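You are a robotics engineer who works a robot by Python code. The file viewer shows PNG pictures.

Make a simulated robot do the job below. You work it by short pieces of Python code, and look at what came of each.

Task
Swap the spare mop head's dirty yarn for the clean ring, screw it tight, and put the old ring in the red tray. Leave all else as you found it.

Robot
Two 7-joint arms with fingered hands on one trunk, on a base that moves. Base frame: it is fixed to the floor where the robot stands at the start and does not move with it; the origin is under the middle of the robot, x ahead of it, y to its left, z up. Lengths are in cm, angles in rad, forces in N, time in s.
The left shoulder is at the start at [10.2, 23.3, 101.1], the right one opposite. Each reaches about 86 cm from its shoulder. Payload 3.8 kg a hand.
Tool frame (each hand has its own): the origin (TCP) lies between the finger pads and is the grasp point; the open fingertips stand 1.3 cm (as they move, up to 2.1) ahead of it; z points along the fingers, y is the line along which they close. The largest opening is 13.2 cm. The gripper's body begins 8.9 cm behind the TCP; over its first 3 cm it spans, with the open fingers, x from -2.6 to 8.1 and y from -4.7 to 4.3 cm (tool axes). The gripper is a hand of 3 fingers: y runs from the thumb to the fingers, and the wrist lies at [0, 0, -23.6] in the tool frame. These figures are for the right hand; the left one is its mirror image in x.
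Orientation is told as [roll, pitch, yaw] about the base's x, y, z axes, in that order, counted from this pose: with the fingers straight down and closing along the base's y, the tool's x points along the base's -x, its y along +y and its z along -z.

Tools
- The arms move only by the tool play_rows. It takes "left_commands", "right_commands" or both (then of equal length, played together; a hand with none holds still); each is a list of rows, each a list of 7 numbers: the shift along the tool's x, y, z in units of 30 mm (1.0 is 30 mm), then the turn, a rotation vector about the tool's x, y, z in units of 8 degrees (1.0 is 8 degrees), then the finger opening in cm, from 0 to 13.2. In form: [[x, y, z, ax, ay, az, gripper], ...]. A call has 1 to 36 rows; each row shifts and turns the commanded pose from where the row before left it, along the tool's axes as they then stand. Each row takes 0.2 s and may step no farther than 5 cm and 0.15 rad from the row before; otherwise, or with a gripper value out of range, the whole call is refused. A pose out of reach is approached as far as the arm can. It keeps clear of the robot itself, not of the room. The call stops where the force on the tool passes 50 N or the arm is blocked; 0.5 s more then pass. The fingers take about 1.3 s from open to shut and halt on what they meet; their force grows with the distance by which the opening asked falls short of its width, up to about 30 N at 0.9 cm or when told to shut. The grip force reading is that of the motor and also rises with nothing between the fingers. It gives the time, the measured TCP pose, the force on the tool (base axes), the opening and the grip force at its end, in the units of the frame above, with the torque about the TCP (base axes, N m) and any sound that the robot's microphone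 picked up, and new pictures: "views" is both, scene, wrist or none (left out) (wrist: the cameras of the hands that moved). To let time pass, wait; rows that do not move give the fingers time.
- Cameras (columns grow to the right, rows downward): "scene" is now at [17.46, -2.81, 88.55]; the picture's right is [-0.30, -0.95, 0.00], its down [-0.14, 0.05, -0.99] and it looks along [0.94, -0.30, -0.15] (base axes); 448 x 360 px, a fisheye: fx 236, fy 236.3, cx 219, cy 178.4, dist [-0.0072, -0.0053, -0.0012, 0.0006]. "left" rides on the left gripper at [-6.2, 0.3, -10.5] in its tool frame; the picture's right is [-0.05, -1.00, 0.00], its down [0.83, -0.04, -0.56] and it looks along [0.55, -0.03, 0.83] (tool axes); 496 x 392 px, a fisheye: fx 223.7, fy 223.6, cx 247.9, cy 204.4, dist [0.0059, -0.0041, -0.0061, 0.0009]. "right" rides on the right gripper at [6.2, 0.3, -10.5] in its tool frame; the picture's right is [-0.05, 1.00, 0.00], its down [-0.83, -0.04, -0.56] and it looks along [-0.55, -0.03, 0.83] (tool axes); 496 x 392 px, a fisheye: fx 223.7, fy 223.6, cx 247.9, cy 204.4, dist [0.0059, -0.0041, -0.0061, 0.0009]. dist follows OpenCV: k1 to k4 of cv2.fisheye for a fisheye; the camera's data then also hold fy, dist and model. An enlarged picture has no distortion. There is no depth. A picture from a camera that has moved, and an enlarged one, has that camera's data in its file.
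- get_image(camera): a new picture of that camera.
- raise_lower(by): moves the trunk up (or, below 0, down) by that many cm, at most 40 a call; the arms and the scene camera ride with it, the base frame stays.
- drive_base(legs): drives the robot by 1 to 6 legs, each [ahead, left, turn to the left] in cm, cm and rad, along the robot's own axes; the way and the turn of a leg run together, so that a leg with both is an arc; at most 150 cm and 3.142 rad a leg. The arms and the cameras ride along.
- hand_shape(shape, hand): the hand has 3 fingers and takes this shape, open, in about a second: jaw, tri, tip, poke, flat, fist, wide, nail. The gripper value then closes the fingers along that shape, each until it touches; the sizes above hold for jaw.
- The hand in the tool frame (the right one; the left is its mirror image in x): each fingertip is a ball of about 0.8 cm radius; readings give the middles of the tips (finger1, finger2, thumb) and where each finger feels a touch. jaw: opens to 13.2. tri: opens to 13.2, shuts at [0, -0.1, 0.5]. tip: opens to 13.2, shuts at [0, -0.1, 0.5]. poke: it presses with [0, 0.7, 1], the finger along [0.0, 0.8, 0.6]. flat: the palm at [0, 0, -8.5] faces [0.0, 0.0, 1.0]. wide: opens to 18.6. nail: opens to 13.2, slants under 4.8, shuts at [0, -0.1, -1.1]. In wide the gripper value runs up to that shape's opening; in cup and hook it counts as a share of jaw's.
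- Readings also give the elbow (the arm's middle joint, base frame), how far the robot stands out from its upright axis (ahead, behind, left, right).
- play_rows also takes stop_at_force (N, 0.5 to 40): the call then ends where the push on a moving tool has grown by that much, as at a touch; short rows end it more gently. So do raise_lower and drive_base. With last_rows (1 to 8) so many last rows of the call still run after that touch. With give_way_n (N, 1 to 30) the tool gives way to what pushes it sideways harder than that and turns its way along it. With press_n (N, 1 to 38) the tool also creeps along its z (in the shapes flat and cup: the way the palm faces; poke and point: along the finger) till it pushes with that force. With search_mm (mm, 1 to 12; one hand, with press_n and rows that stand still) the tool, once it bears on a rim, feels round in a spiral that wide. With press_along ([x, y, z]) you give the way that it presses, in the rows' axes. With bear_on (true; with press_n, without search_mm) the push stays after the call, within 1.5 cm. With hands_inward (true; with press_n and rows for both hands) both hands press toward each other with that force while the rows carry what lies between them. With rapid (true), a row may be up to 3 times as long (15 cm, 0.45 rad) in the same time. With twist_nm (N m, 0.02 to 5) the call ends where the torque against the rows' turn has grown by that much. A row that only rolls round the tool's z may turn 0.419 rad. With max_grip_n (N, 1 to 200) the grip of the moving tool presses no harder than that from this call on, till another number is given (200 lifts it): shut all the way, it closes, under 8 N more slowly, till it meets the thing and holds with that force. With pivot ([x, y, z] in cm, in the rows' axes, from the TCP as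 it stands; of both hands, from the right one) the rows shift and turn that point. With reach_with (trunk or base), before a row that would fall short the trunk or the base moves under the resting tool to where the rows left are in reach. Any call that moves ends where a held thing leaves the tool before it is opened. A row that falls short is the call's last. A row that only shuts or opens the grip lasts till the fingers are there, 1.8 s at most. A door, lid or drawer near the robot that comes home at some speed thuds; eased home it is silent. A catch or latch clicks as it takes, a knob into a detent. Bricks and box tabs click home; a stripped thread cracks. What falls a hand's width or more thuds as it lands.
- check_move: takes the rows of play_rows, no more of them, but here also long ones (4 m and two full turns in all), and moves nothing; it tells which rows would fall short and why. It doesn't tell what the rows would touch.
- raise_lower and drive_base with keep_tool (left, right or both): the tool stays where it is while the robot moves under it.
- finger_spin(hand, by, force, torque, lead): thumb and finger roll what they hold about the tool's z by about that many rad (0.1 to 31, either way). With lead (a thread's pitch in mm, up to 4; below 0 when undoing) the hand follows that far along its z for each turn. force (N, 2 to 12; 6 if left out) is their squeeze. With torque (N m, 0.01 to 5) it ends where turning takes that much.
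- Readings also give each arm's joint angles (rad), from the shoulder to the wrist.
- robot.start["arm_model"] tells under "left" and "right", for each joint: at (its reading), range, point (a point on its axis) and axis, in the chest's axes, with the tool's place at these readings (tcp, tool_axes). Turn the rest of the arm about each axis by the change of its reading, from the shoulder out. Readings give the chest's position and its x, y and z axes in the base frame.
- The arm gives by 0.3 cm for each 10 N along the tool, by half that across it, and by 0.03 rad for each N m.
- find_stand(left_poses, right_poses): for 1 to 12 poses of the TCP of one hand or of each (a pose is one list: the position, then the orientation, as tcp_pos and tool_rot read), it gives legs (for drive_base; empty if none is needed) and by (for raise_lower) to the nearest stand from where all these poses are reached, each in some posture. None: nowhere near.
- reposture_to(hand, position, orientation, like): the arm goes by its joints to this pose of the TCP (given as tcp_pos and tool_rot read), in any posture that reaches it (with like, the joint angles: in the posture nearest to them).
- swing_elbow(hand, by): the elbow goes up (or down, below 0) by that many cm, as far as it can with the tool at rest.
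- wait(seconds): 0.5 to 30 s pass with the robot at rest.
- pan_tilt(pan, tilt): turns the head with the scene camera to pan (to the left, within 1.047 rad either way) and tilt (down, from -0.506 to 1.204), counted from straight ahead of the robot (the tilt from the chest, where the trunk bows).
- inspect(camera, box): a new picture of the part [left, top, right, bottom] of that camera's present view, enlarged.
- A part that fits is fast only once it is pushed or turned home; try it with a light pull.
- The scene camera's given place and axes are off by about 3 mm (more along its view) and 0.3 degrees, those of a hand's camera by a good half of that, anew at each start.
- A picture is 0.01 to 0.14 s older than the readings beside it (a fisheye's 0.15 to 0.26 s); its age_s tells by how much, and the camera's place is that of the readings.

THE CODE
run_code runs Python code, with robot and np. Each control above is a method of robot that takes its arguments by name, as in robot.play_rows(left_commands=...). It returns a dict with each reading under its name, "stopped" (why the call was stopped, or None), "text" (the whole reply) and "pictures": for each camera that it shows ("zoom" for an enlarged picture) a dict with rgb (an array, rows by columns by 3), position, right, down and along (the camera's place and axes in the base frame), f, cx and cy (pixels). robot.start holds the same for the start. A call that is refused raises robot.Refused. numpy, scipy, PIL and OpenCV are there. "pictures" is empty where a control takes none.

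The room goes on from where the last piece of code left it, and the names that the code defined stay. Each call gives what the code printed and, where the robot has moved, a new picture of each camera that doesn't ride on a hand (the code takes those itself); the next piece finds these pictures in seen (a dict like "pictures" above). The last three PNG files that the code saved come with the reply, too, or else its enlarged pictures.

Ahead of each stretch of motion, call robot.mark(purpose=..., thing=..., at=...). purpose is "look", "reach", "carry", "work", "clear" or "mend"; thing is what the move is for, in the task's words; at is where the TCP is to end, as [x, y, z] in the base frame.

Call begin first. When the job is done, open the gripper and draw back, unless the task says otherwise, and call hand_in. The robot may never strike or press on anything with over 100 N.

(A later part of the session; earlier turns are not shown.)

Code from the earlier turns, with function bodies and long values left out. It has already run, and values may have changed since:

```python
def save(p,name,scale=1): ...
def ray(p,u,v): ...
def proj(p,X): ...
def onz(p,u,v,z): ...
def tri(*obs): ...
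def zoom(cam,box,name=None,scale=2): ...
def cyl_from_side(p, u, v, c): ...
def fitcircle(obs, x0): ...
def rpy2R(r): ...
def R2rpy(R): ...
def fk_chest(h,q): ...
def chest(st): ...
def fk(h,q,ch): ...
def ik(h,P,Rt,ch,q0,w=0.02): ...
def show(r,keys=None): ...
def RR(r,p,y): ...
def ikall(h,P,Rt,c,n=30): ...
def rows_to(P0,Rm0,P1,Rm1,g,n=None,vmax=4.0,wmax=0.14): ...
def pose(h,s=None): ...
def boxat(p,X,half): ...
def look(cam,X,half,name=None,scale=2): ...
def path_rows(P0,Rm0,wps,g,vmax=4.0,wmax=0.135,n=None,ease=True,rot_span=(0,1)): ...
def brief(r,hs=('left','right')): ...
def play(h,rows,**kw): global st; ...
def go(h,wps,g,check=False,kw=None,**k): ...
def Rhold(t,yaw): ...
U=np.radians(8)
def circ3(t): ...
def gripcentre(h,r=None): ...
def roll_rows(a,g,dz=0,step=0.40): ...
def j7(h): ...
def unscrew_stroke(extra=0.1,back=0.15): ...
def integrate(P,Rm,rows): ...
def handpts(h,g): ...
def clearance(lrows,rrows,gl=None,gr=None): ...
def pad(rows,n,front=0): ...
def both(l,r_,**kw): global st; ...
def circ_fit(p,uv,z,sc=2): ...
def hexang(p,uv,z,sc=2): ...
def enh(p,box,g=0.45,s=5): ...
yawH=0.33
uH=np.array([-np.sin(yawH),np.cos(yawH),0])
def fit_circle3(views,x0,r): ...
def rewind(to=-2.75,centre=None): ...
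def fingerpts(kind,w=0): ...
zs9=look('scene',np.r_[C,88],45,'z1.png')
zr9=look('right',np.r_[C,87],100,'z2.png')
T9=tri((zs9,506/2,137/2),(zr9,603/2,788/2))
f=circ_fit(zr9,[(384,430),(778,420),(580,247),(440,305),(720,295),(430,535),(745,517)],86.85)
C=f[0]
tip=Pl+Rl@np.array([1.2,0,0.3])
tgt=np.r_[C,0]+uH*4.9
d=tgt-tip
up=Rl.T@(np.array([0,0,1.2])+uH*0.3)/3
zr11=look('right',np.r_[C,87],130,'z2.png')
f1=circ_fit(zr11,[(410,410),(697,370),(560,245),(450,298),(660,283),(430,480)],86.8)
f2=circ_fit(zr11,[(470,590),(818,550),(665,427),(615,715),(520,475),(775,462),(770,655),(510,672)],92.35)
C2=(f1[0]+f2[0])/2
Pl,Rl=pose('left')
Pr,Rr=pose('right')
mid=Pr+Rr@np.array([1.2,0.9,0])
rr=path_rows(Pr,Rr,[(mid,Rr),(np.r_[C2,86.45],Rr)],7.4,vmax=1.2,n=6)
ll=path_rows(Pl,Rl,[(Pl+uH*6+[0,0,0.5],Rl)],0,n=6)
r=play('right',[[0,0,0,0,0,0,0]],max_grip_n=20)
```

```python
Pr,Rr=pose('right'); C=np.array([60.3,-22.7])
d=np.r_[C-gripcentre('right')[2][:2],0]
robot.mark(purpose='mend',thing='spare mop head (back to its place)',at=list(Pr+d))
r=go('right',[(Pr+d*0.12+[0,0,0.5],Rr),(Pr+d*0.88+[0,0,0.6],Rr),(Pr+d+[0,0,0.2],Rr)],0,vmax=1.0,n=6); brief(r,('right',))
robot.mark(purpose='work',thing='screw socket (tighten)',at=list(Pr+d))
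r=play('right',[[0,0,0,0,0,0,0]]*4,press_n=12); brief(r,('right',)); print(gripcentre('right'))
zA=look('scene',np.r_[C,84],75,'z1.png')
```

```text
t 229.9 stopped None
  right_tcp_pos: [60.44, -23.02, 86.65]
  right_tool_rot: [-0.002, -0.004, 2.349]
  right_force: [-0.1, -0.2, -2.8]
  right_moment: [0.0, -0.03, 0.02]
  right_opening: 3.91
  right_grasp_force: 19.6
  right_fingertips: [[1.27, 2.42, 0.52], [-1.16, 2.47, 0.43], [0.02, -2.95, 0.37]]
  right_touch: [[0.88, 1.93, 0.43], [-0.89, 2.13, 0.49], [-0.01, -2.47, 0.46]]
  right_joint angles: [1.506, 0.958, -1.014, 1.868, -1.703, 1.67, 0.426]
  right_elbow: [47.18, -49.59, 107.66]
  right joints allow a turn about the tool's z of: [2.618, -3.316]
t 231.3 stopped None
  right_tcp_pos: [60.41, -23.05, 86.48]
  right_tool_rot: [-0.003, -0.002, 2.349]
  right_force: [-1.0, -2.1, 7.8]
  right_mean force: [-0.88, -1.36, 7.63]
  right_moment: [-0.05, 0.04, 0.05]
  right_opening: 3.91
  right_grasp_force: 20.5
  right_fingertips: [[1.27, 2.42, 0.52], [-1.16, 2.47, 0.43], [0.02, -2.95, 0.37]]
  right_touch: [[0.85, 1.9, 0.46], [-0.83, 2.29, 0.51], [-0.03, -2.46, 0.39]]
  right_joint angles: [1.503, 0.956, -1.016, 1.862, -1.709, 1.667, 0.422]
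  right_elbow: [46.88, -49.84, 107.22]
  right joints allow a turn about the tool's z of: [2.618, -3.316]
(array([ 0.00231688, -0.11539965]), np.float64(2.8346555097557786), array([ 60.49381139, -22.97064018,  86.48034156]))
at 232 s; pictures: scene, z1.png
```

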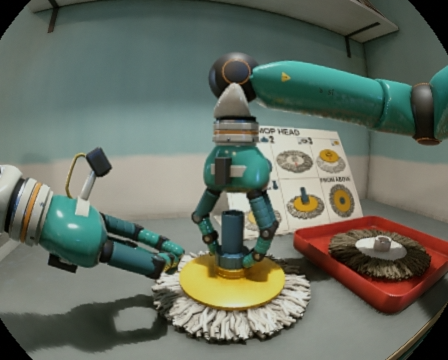

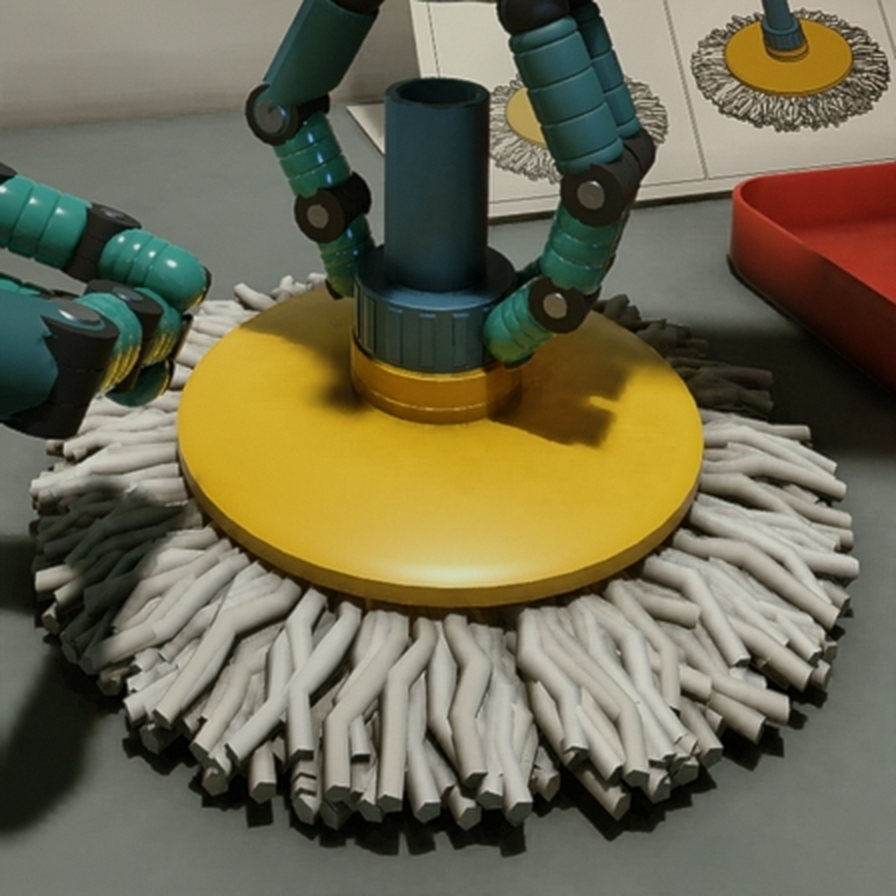

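```python
log=[]
for i in range(4):
    r=play('right',[[0,0,0,0,0,0.06/U,0]],press_n=14,pivot=[0,-0.1,0])
    log.append(r['right_moment'][2]); print(r['time'],r['right_tcp_pos'],r['right_tool_rot'],r['right_moment'],r['right_force'],r['right_fingertips'],'right_touch' in r,r['stopped'])
    if abs(log[-1])>0.45 or r['stopped'] or 'right_touch' not in r: break
zB=look('scene',np.r_[C,84],75)
save({'rgb':np.hstack([zA['rgb'],zB['rgb']])},'z1.png',2)
```

```text
234.3 [60.51, -22.96, 86.51] [0.0, -0.002, 2.296] [0.0, -0.01, 0.23] [-0.9, -1.6, 9.7] [[1.27, 2.42, 0.52], [-1.16, 2.47, 0.43], [0.02, -2.95, 0.37]] True None
235.0 [60.52, -22.94, 86.5] [-0.005, -0.004, 2.241] [-0.01, 0.0, 0.16] [-0.1, -1.9, 9.4] [[1.27, 2.42, 0.52], [-1.16, 2.47, 0.43], [0.02, -2.95, 0.37]] True None
235.8 [60.53, -22.95, 86.48] [-0.005, -0.004, 2.178] [-0.04, 0.0, 0.23] [0.5, 0.0, 11.4] [[1.27, 2.42, 0.52], [-1.16, 2.47, 0.43], [0.0, -3.1, 0.44]] True None
236.6 [60.54, -22.92, 86.47] [-0.004, -0.002, 2.113] [-0.03, 0.06, 0.18] [-0.9, -1.2, 10.8] [[1.27, 2.42, 0.52], [-1.16, 2.47, 0.43], [-0.04, -3.03, 0.42]] True None
at 237 s; pictures: scene, z1.png
```

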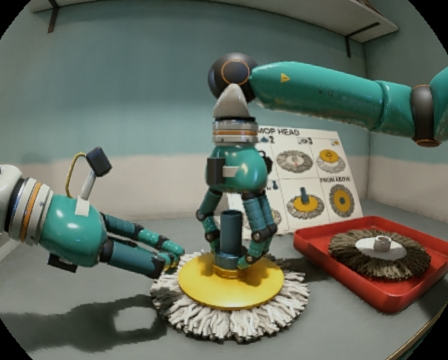

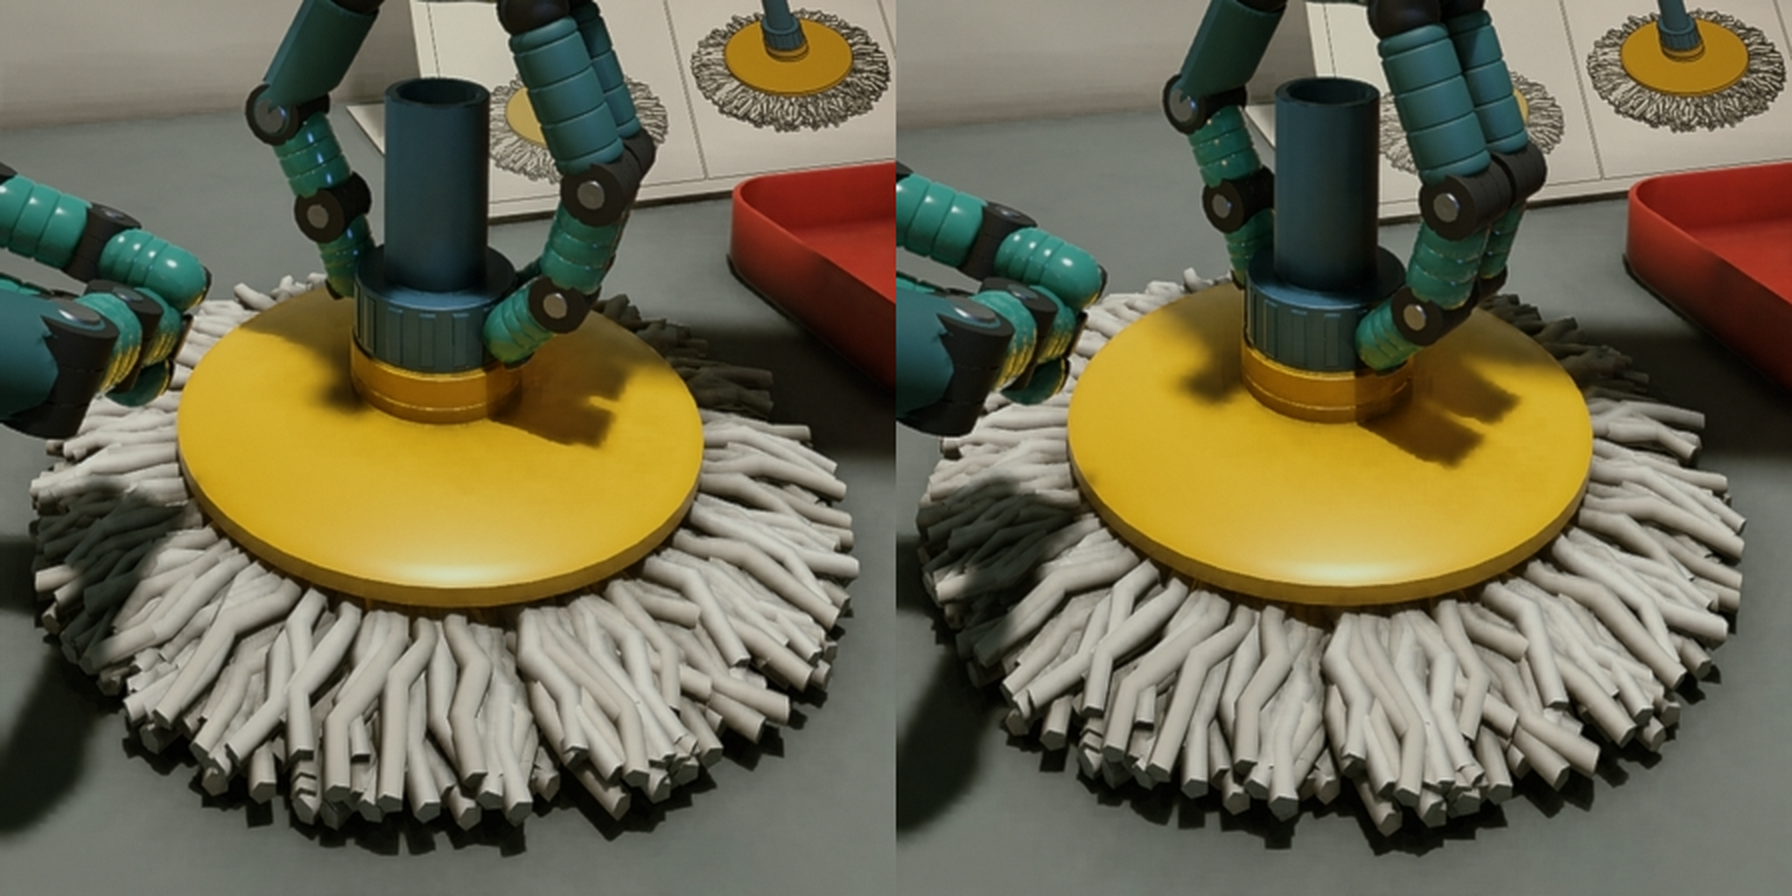

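```python
C=gripcentre('right')[2][:2]; Pl,Rl=pose('left')
tip=Pl+Rl@np.array([1.2,0,0.3]); tgt=np.r_[C,83.6]+uH*9.5; print(tip,tgt)
robot.mark(purpose='work',thing='clean yarn ring (hold it still)',at=list(Pl+tgt-tip-[0,0,1]))
r=go('left',[(Pl+tgt-tip,Rl)],0,n=4)
dn=Rl.T@np.array([0,0,-0.2])/3
r=play('left',[[float(dn[0]),float(dn[1]),float(dn[2]),0,0,0,0]]*12,stop_at_force=4); brief(r)
zA=look('scene',np.r_[C,84]+uH*2,85,'z1.png')
```

```text
[ 56.90357994 -13.58738853  87.18965258] [ 57.59726905 -13.8525559   83.6       ]
t 239.8 stopped stopped in row 5 (left hand): the force on the tool changed by as much as was asked; the commanded pose now lies on the row's line, as far along as the tool got
  left_tcp_pos: [57.78, -14.08, 84.3]
  left_tool_rot: [0.003, -1.084, -1.242]
  left_force: [-0.2, -0.7, 0.7]
  left_moment: [0.0, -0.01, 0.04]
  left_opening: 0.0
  left_grasp_force: 19.9
  left_fingertips: [[-1.28, 0.05, 0.38], [1.23, -0.01, 0.38], [-0.01, 0.0, 0.15]]
  left_joint angles: [1.239, 0.958, -1.237, 2.068, -2.389, 0.38, -1.171]
  left_elbow: [42.83, 33.92, 100.56]
  right_tcp_pos: [60.49, -23.06, 86.55]
  right_tool_rot: [-0.006, 0.0, 2.11]
  right_force: [0.0, 0.8, -1.7]
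  right_moment: [-0.03, 0.09, 0.04]
  right_opening: 3.95
  right_grasp_force: 19.9
  right_fingertips: [[1.27, 2.42, 0.52], [-1.16, 2.47, 0.43], [0.06, -3.04, 0.32]]
  right_touch: [[0.94, 1.91, 0.5], [-0.87, 2.2, 0.5], [-0.06, -2.33, 0.33]]
  right_joint angles: [1.494, 0.949, -1.005, 1.861, -1.717, 1.674, 0.66]
  right_elbow: [46.89, -49.82, 107.24]
  left joints allow a turn about the tool's z of: [2.443, -5.411]
  stopped in row 5 (left hand): the force on the tool changed by as much as was asked; the commanded pose now lies on the row's line, as far along as the tool got
at 240 s; pictures: scene, z1.png
```

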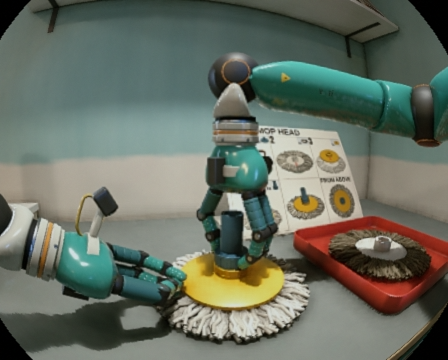

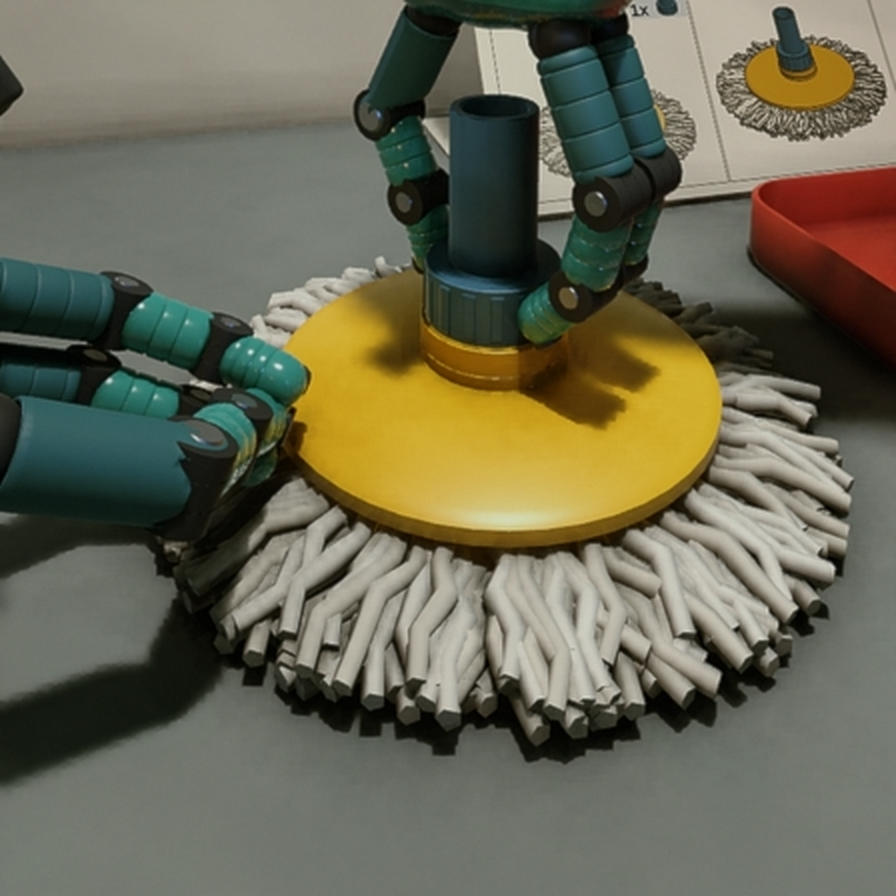

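```python
def line(r): print(r['time'],'R',r['right_tcp_pos'],r['right_tool_rot'][2],r['right_moment'],r['right_force'],'right_touch' in r,'| L',r['left_tcp_pos'],r['left_force'],r['left_moment'],r.get('left_touch'),r['stopped'])
robot.mark(purpose='work',thing='screw socket (tighten)',at=[60.5,-23,86.4])
r=play('right',[[0,0,0,0,0,0,0]]*2,press_n=14); line(r)
Pl,Rl=pose('left')
r=play('left',[[0,0,0,0,0,0,0]]*3,press_n=7,press_along=[float(x) for x in Rl.T@np.array([0,0,-1.])],bear_on=True); line(r)
zA=look('scene',np.r_[C,84]+uH*2,85)
log=[]
for i in range(6):
    if 'right_touch' not in r or abs(r['left_moment'][0])>0.35: print('unsteady'); break
    r=play('right',[[0,0,0,0,0,0.06/U,0]],press_n=14,pivot=[0,-0.1,0]); line(r)
    log.append(r['right_moment'][2])
    if log[-1]>0.43 or r['stopped']: break
zB=look('scene',np.r_[C,84]+uH*2,85)
up=Rl.T@np.array([0,0,0.7])/3
r=play('left',[[float(up[0]),float(up[1]),float(up[2]),0,0,0,0]]*2); line(r)
save({'rgb':np.hstack([zA['rgb'],zB['rgb']])},'z1.png',2)
```

```text
241.0 R [60.44, -22.93, 86.35] 2.111 [-0.05, 0.07, 0.02] [-0.8, -0.8, 9.2] True | L [57.67, -14.08, 84.36] [0.6, -0.4, 2.5] [0.0, 0.03, 0.01] None None
242.2 R [60.44, -22.92, 86.35] 2.111 [-0.06, 0.11, 0.02] [-1.3, -1.0, 10.7] True | L [57.81, -14.12, 84.3] [2.1, 0.1, 8.4] [0.0, 0.0, 0.04] [None, [1.18, -0.17, 0.8], None] None
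243.1 R [60.43, -22.93, 86.33] 2.062 [-0.1, 0.13, 0.47] [-1.4, -1.2, 11.2] True | L [57.82, -14.08, 84.32] [0.6, -0.3, 7.0] [0.02, 0.01, 0.01] [None, [1.14, -0.07, 0.74], None] None
244.2 R [60.47, -22.9, 86.34] 2.058 [-0.12, 0.11, 0.25] [1.0, -2.0, 9.0] True | L [57.62, -14.11, 85.54] [0.1, -0.2, -0.1] [0.02, -0.03, -0.01] None None
at 244 s; pictures: scene, z1.png
```

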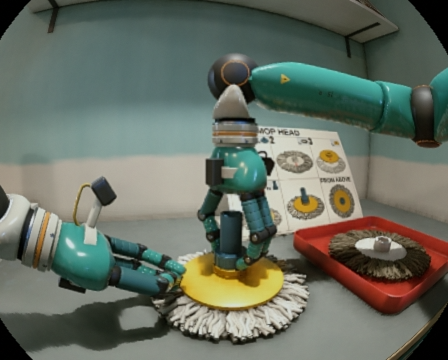

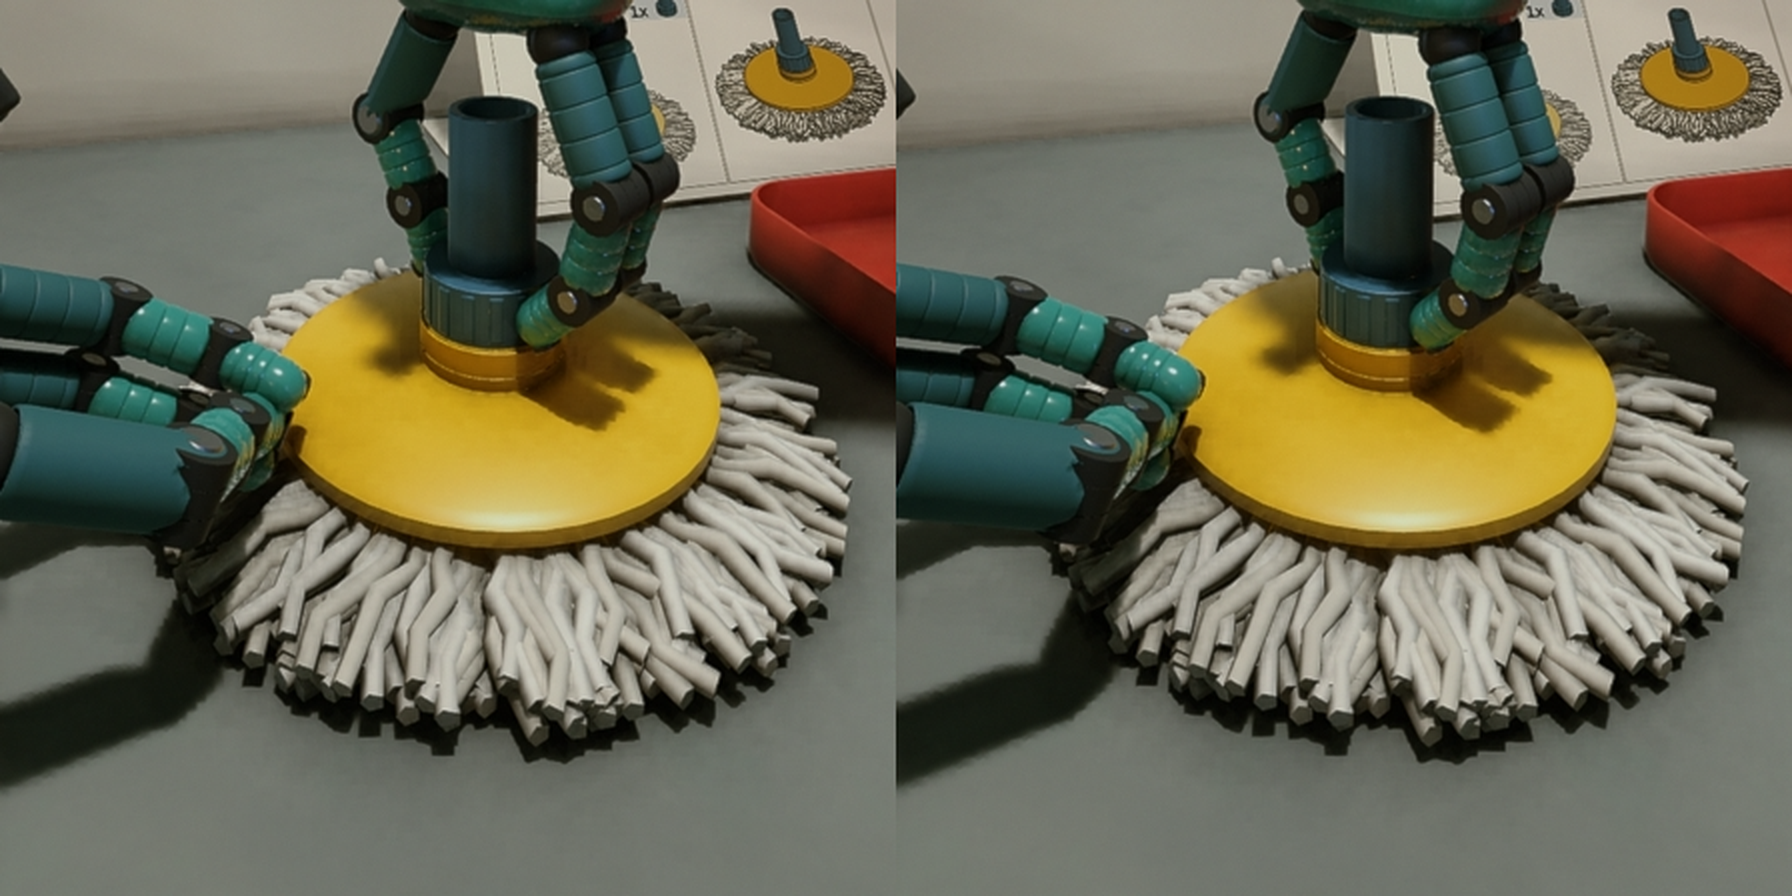

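```python
robot.mark(purpose='clear',thing='spare mop head',at=[50,-36,102])
r=play('right',[[0,0,0,0,0,0,7.6]]); line(r)
Pl,Rl=pose('left'); Pr,Rr=pose('right')
rr=path_rows(Pr,Rr,[(Pr+[0,0,5],Rr),(Pr+[-0.5,-0.5,10.5],Rr),(np.array([52,-36,101]),Rr)],lambda t:7.6 if t<0.45 else 13.2,vmax=3,n=12)
ll=path_rows(Pl,Rl,[(Pl+uH*4+[0,0,4],Rl),(np.array([52,3,98]),Rhold(np.radians(35),yawH))],lambda t:0 if t<0.25 else 13.2,vmax=3,n=12)
n=max(len(ll),len(rr)); t=robot.check_move(left_commands=pad(ll,n),right_commands=pad(rr,n))['text']; print(t,clearance(pad(ll,n),pad(rr,n)))
if t.startswith('every'):
    r=both(ll,rr); brief(r)
zf=look('scene',np.r_[C,86],75,'z1.png'); zoom('scene',[270,180,448,320],'z2.png'); zf2=look('scene',np.r_[C,86],28,'z3.png')
```

```text
245.9 R [60.49, -22.91, 86.35] 2.058 [-0.01, 0.0, -0.02] [0.1, 0.5, -0.1] False | L [57.67, -14.13, 85.52] [0.5, -0.4, 0.3] [0.0, 0.02, -0.02] None None
every row is in reach
left fingertips at the last pose, as now bent (base frame): [[52.5, 2.0, 98.2], [51.8, 3.8, 96.8], [52.0, 3.0, 97.7]]
right fingertips at the last pose, as now bent (base frame): [[48.4, -39.2, 99.8], [47.4, -37.0, 99.8], [56.1, -33.8, 100.0]] [ 6.5  8.   9.5 11.7 13.7 15.1 17.8 21.2 25.1 28.5 31.2 32.6]
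t 248.9 stopped None
  left_tcp_pos: [51.94, 2.96, 98.05]
  left_tool_rot: [-0.002, -0.612, -1.239]
  left_force: [0.5, -0.6, 0.5]
  left_moment: [-0.02, 0.01, 0.03]
  left_opening: 13.21
  left_grasp_force: 0.1
  left_fingertips: [[-1.22, 7.42, 0.59], [1.16, 7.45, 0.5], [0.01, -7.61, 0.48]]
  left_joint angles: [1.747, 1.595, -1.248, 2.403, -1.358, 0.838, -1.609]
  left_elbow: [34.24, 42.24, 120.28]
  right_tcp_pos: [51.85, -36.06, 100.41]
  right_tool_rot: [-0.009, -0.002, 2.049]
  right_force: [0.7, -0.7, -0.2]
  right_moment: [0.01, -0.01, 0.01]
  right_opening: 13.14
  right_grasp_force: 0.1
  right_fingertips: [[1.29, 7.43, 0.5], [-1.2, 7.44, 0.48], [0.02, -7.57, 0.4]]
  right_joint angles: [1.548, 1.532, -0.799, 2.18, -1.279, 1.731, 0.6]
  right_elbow: [35.31, -60.66, 118.22]
  left joints allow a turn about the tool's z of: [1.396, -4.538]
  right joints allow a turn about the tool's z of: [2.443, -3.665]
at 249 s; pictures: scene, z1.png, z2.png, z3.png
```

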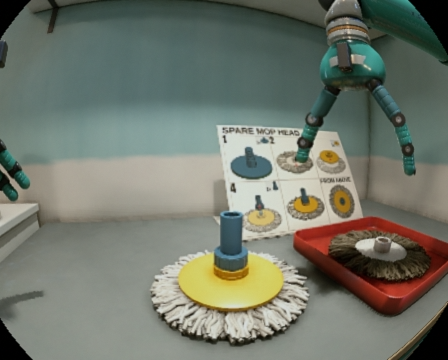

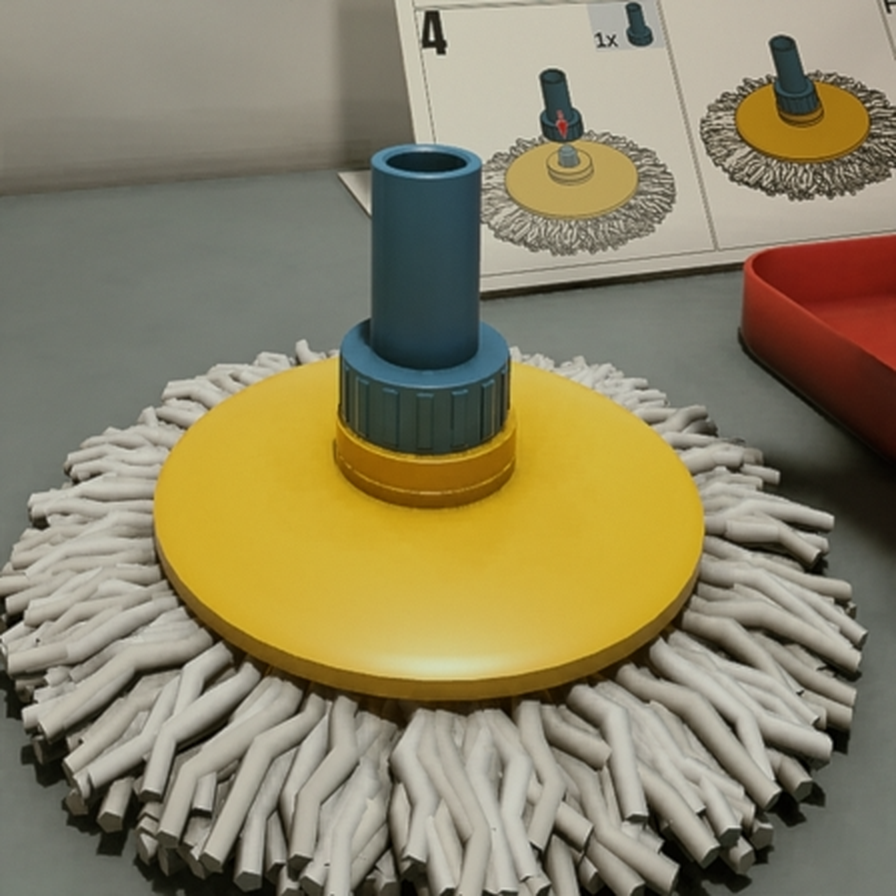

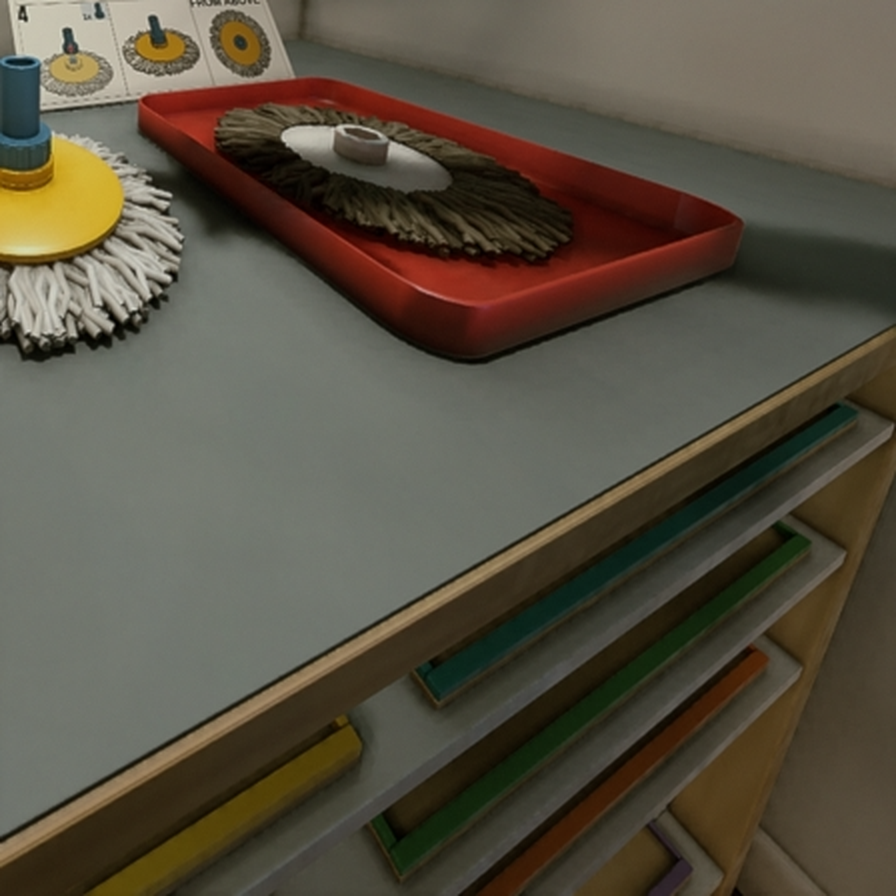

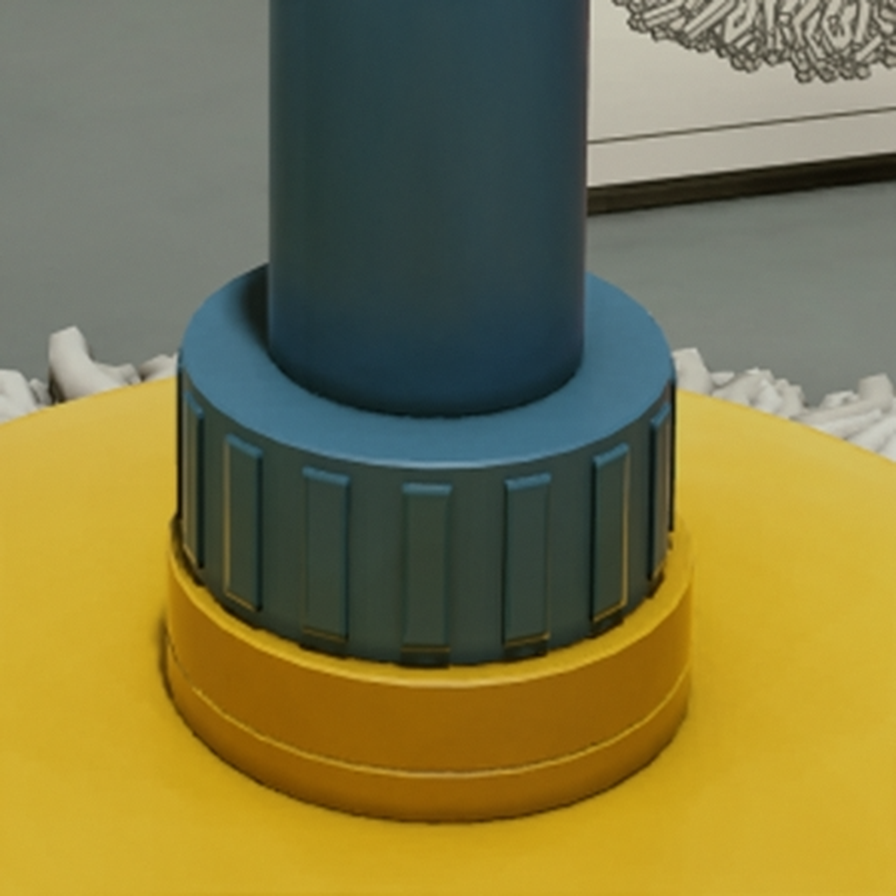

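Request:
hand_in()

```text
Handed in.
```

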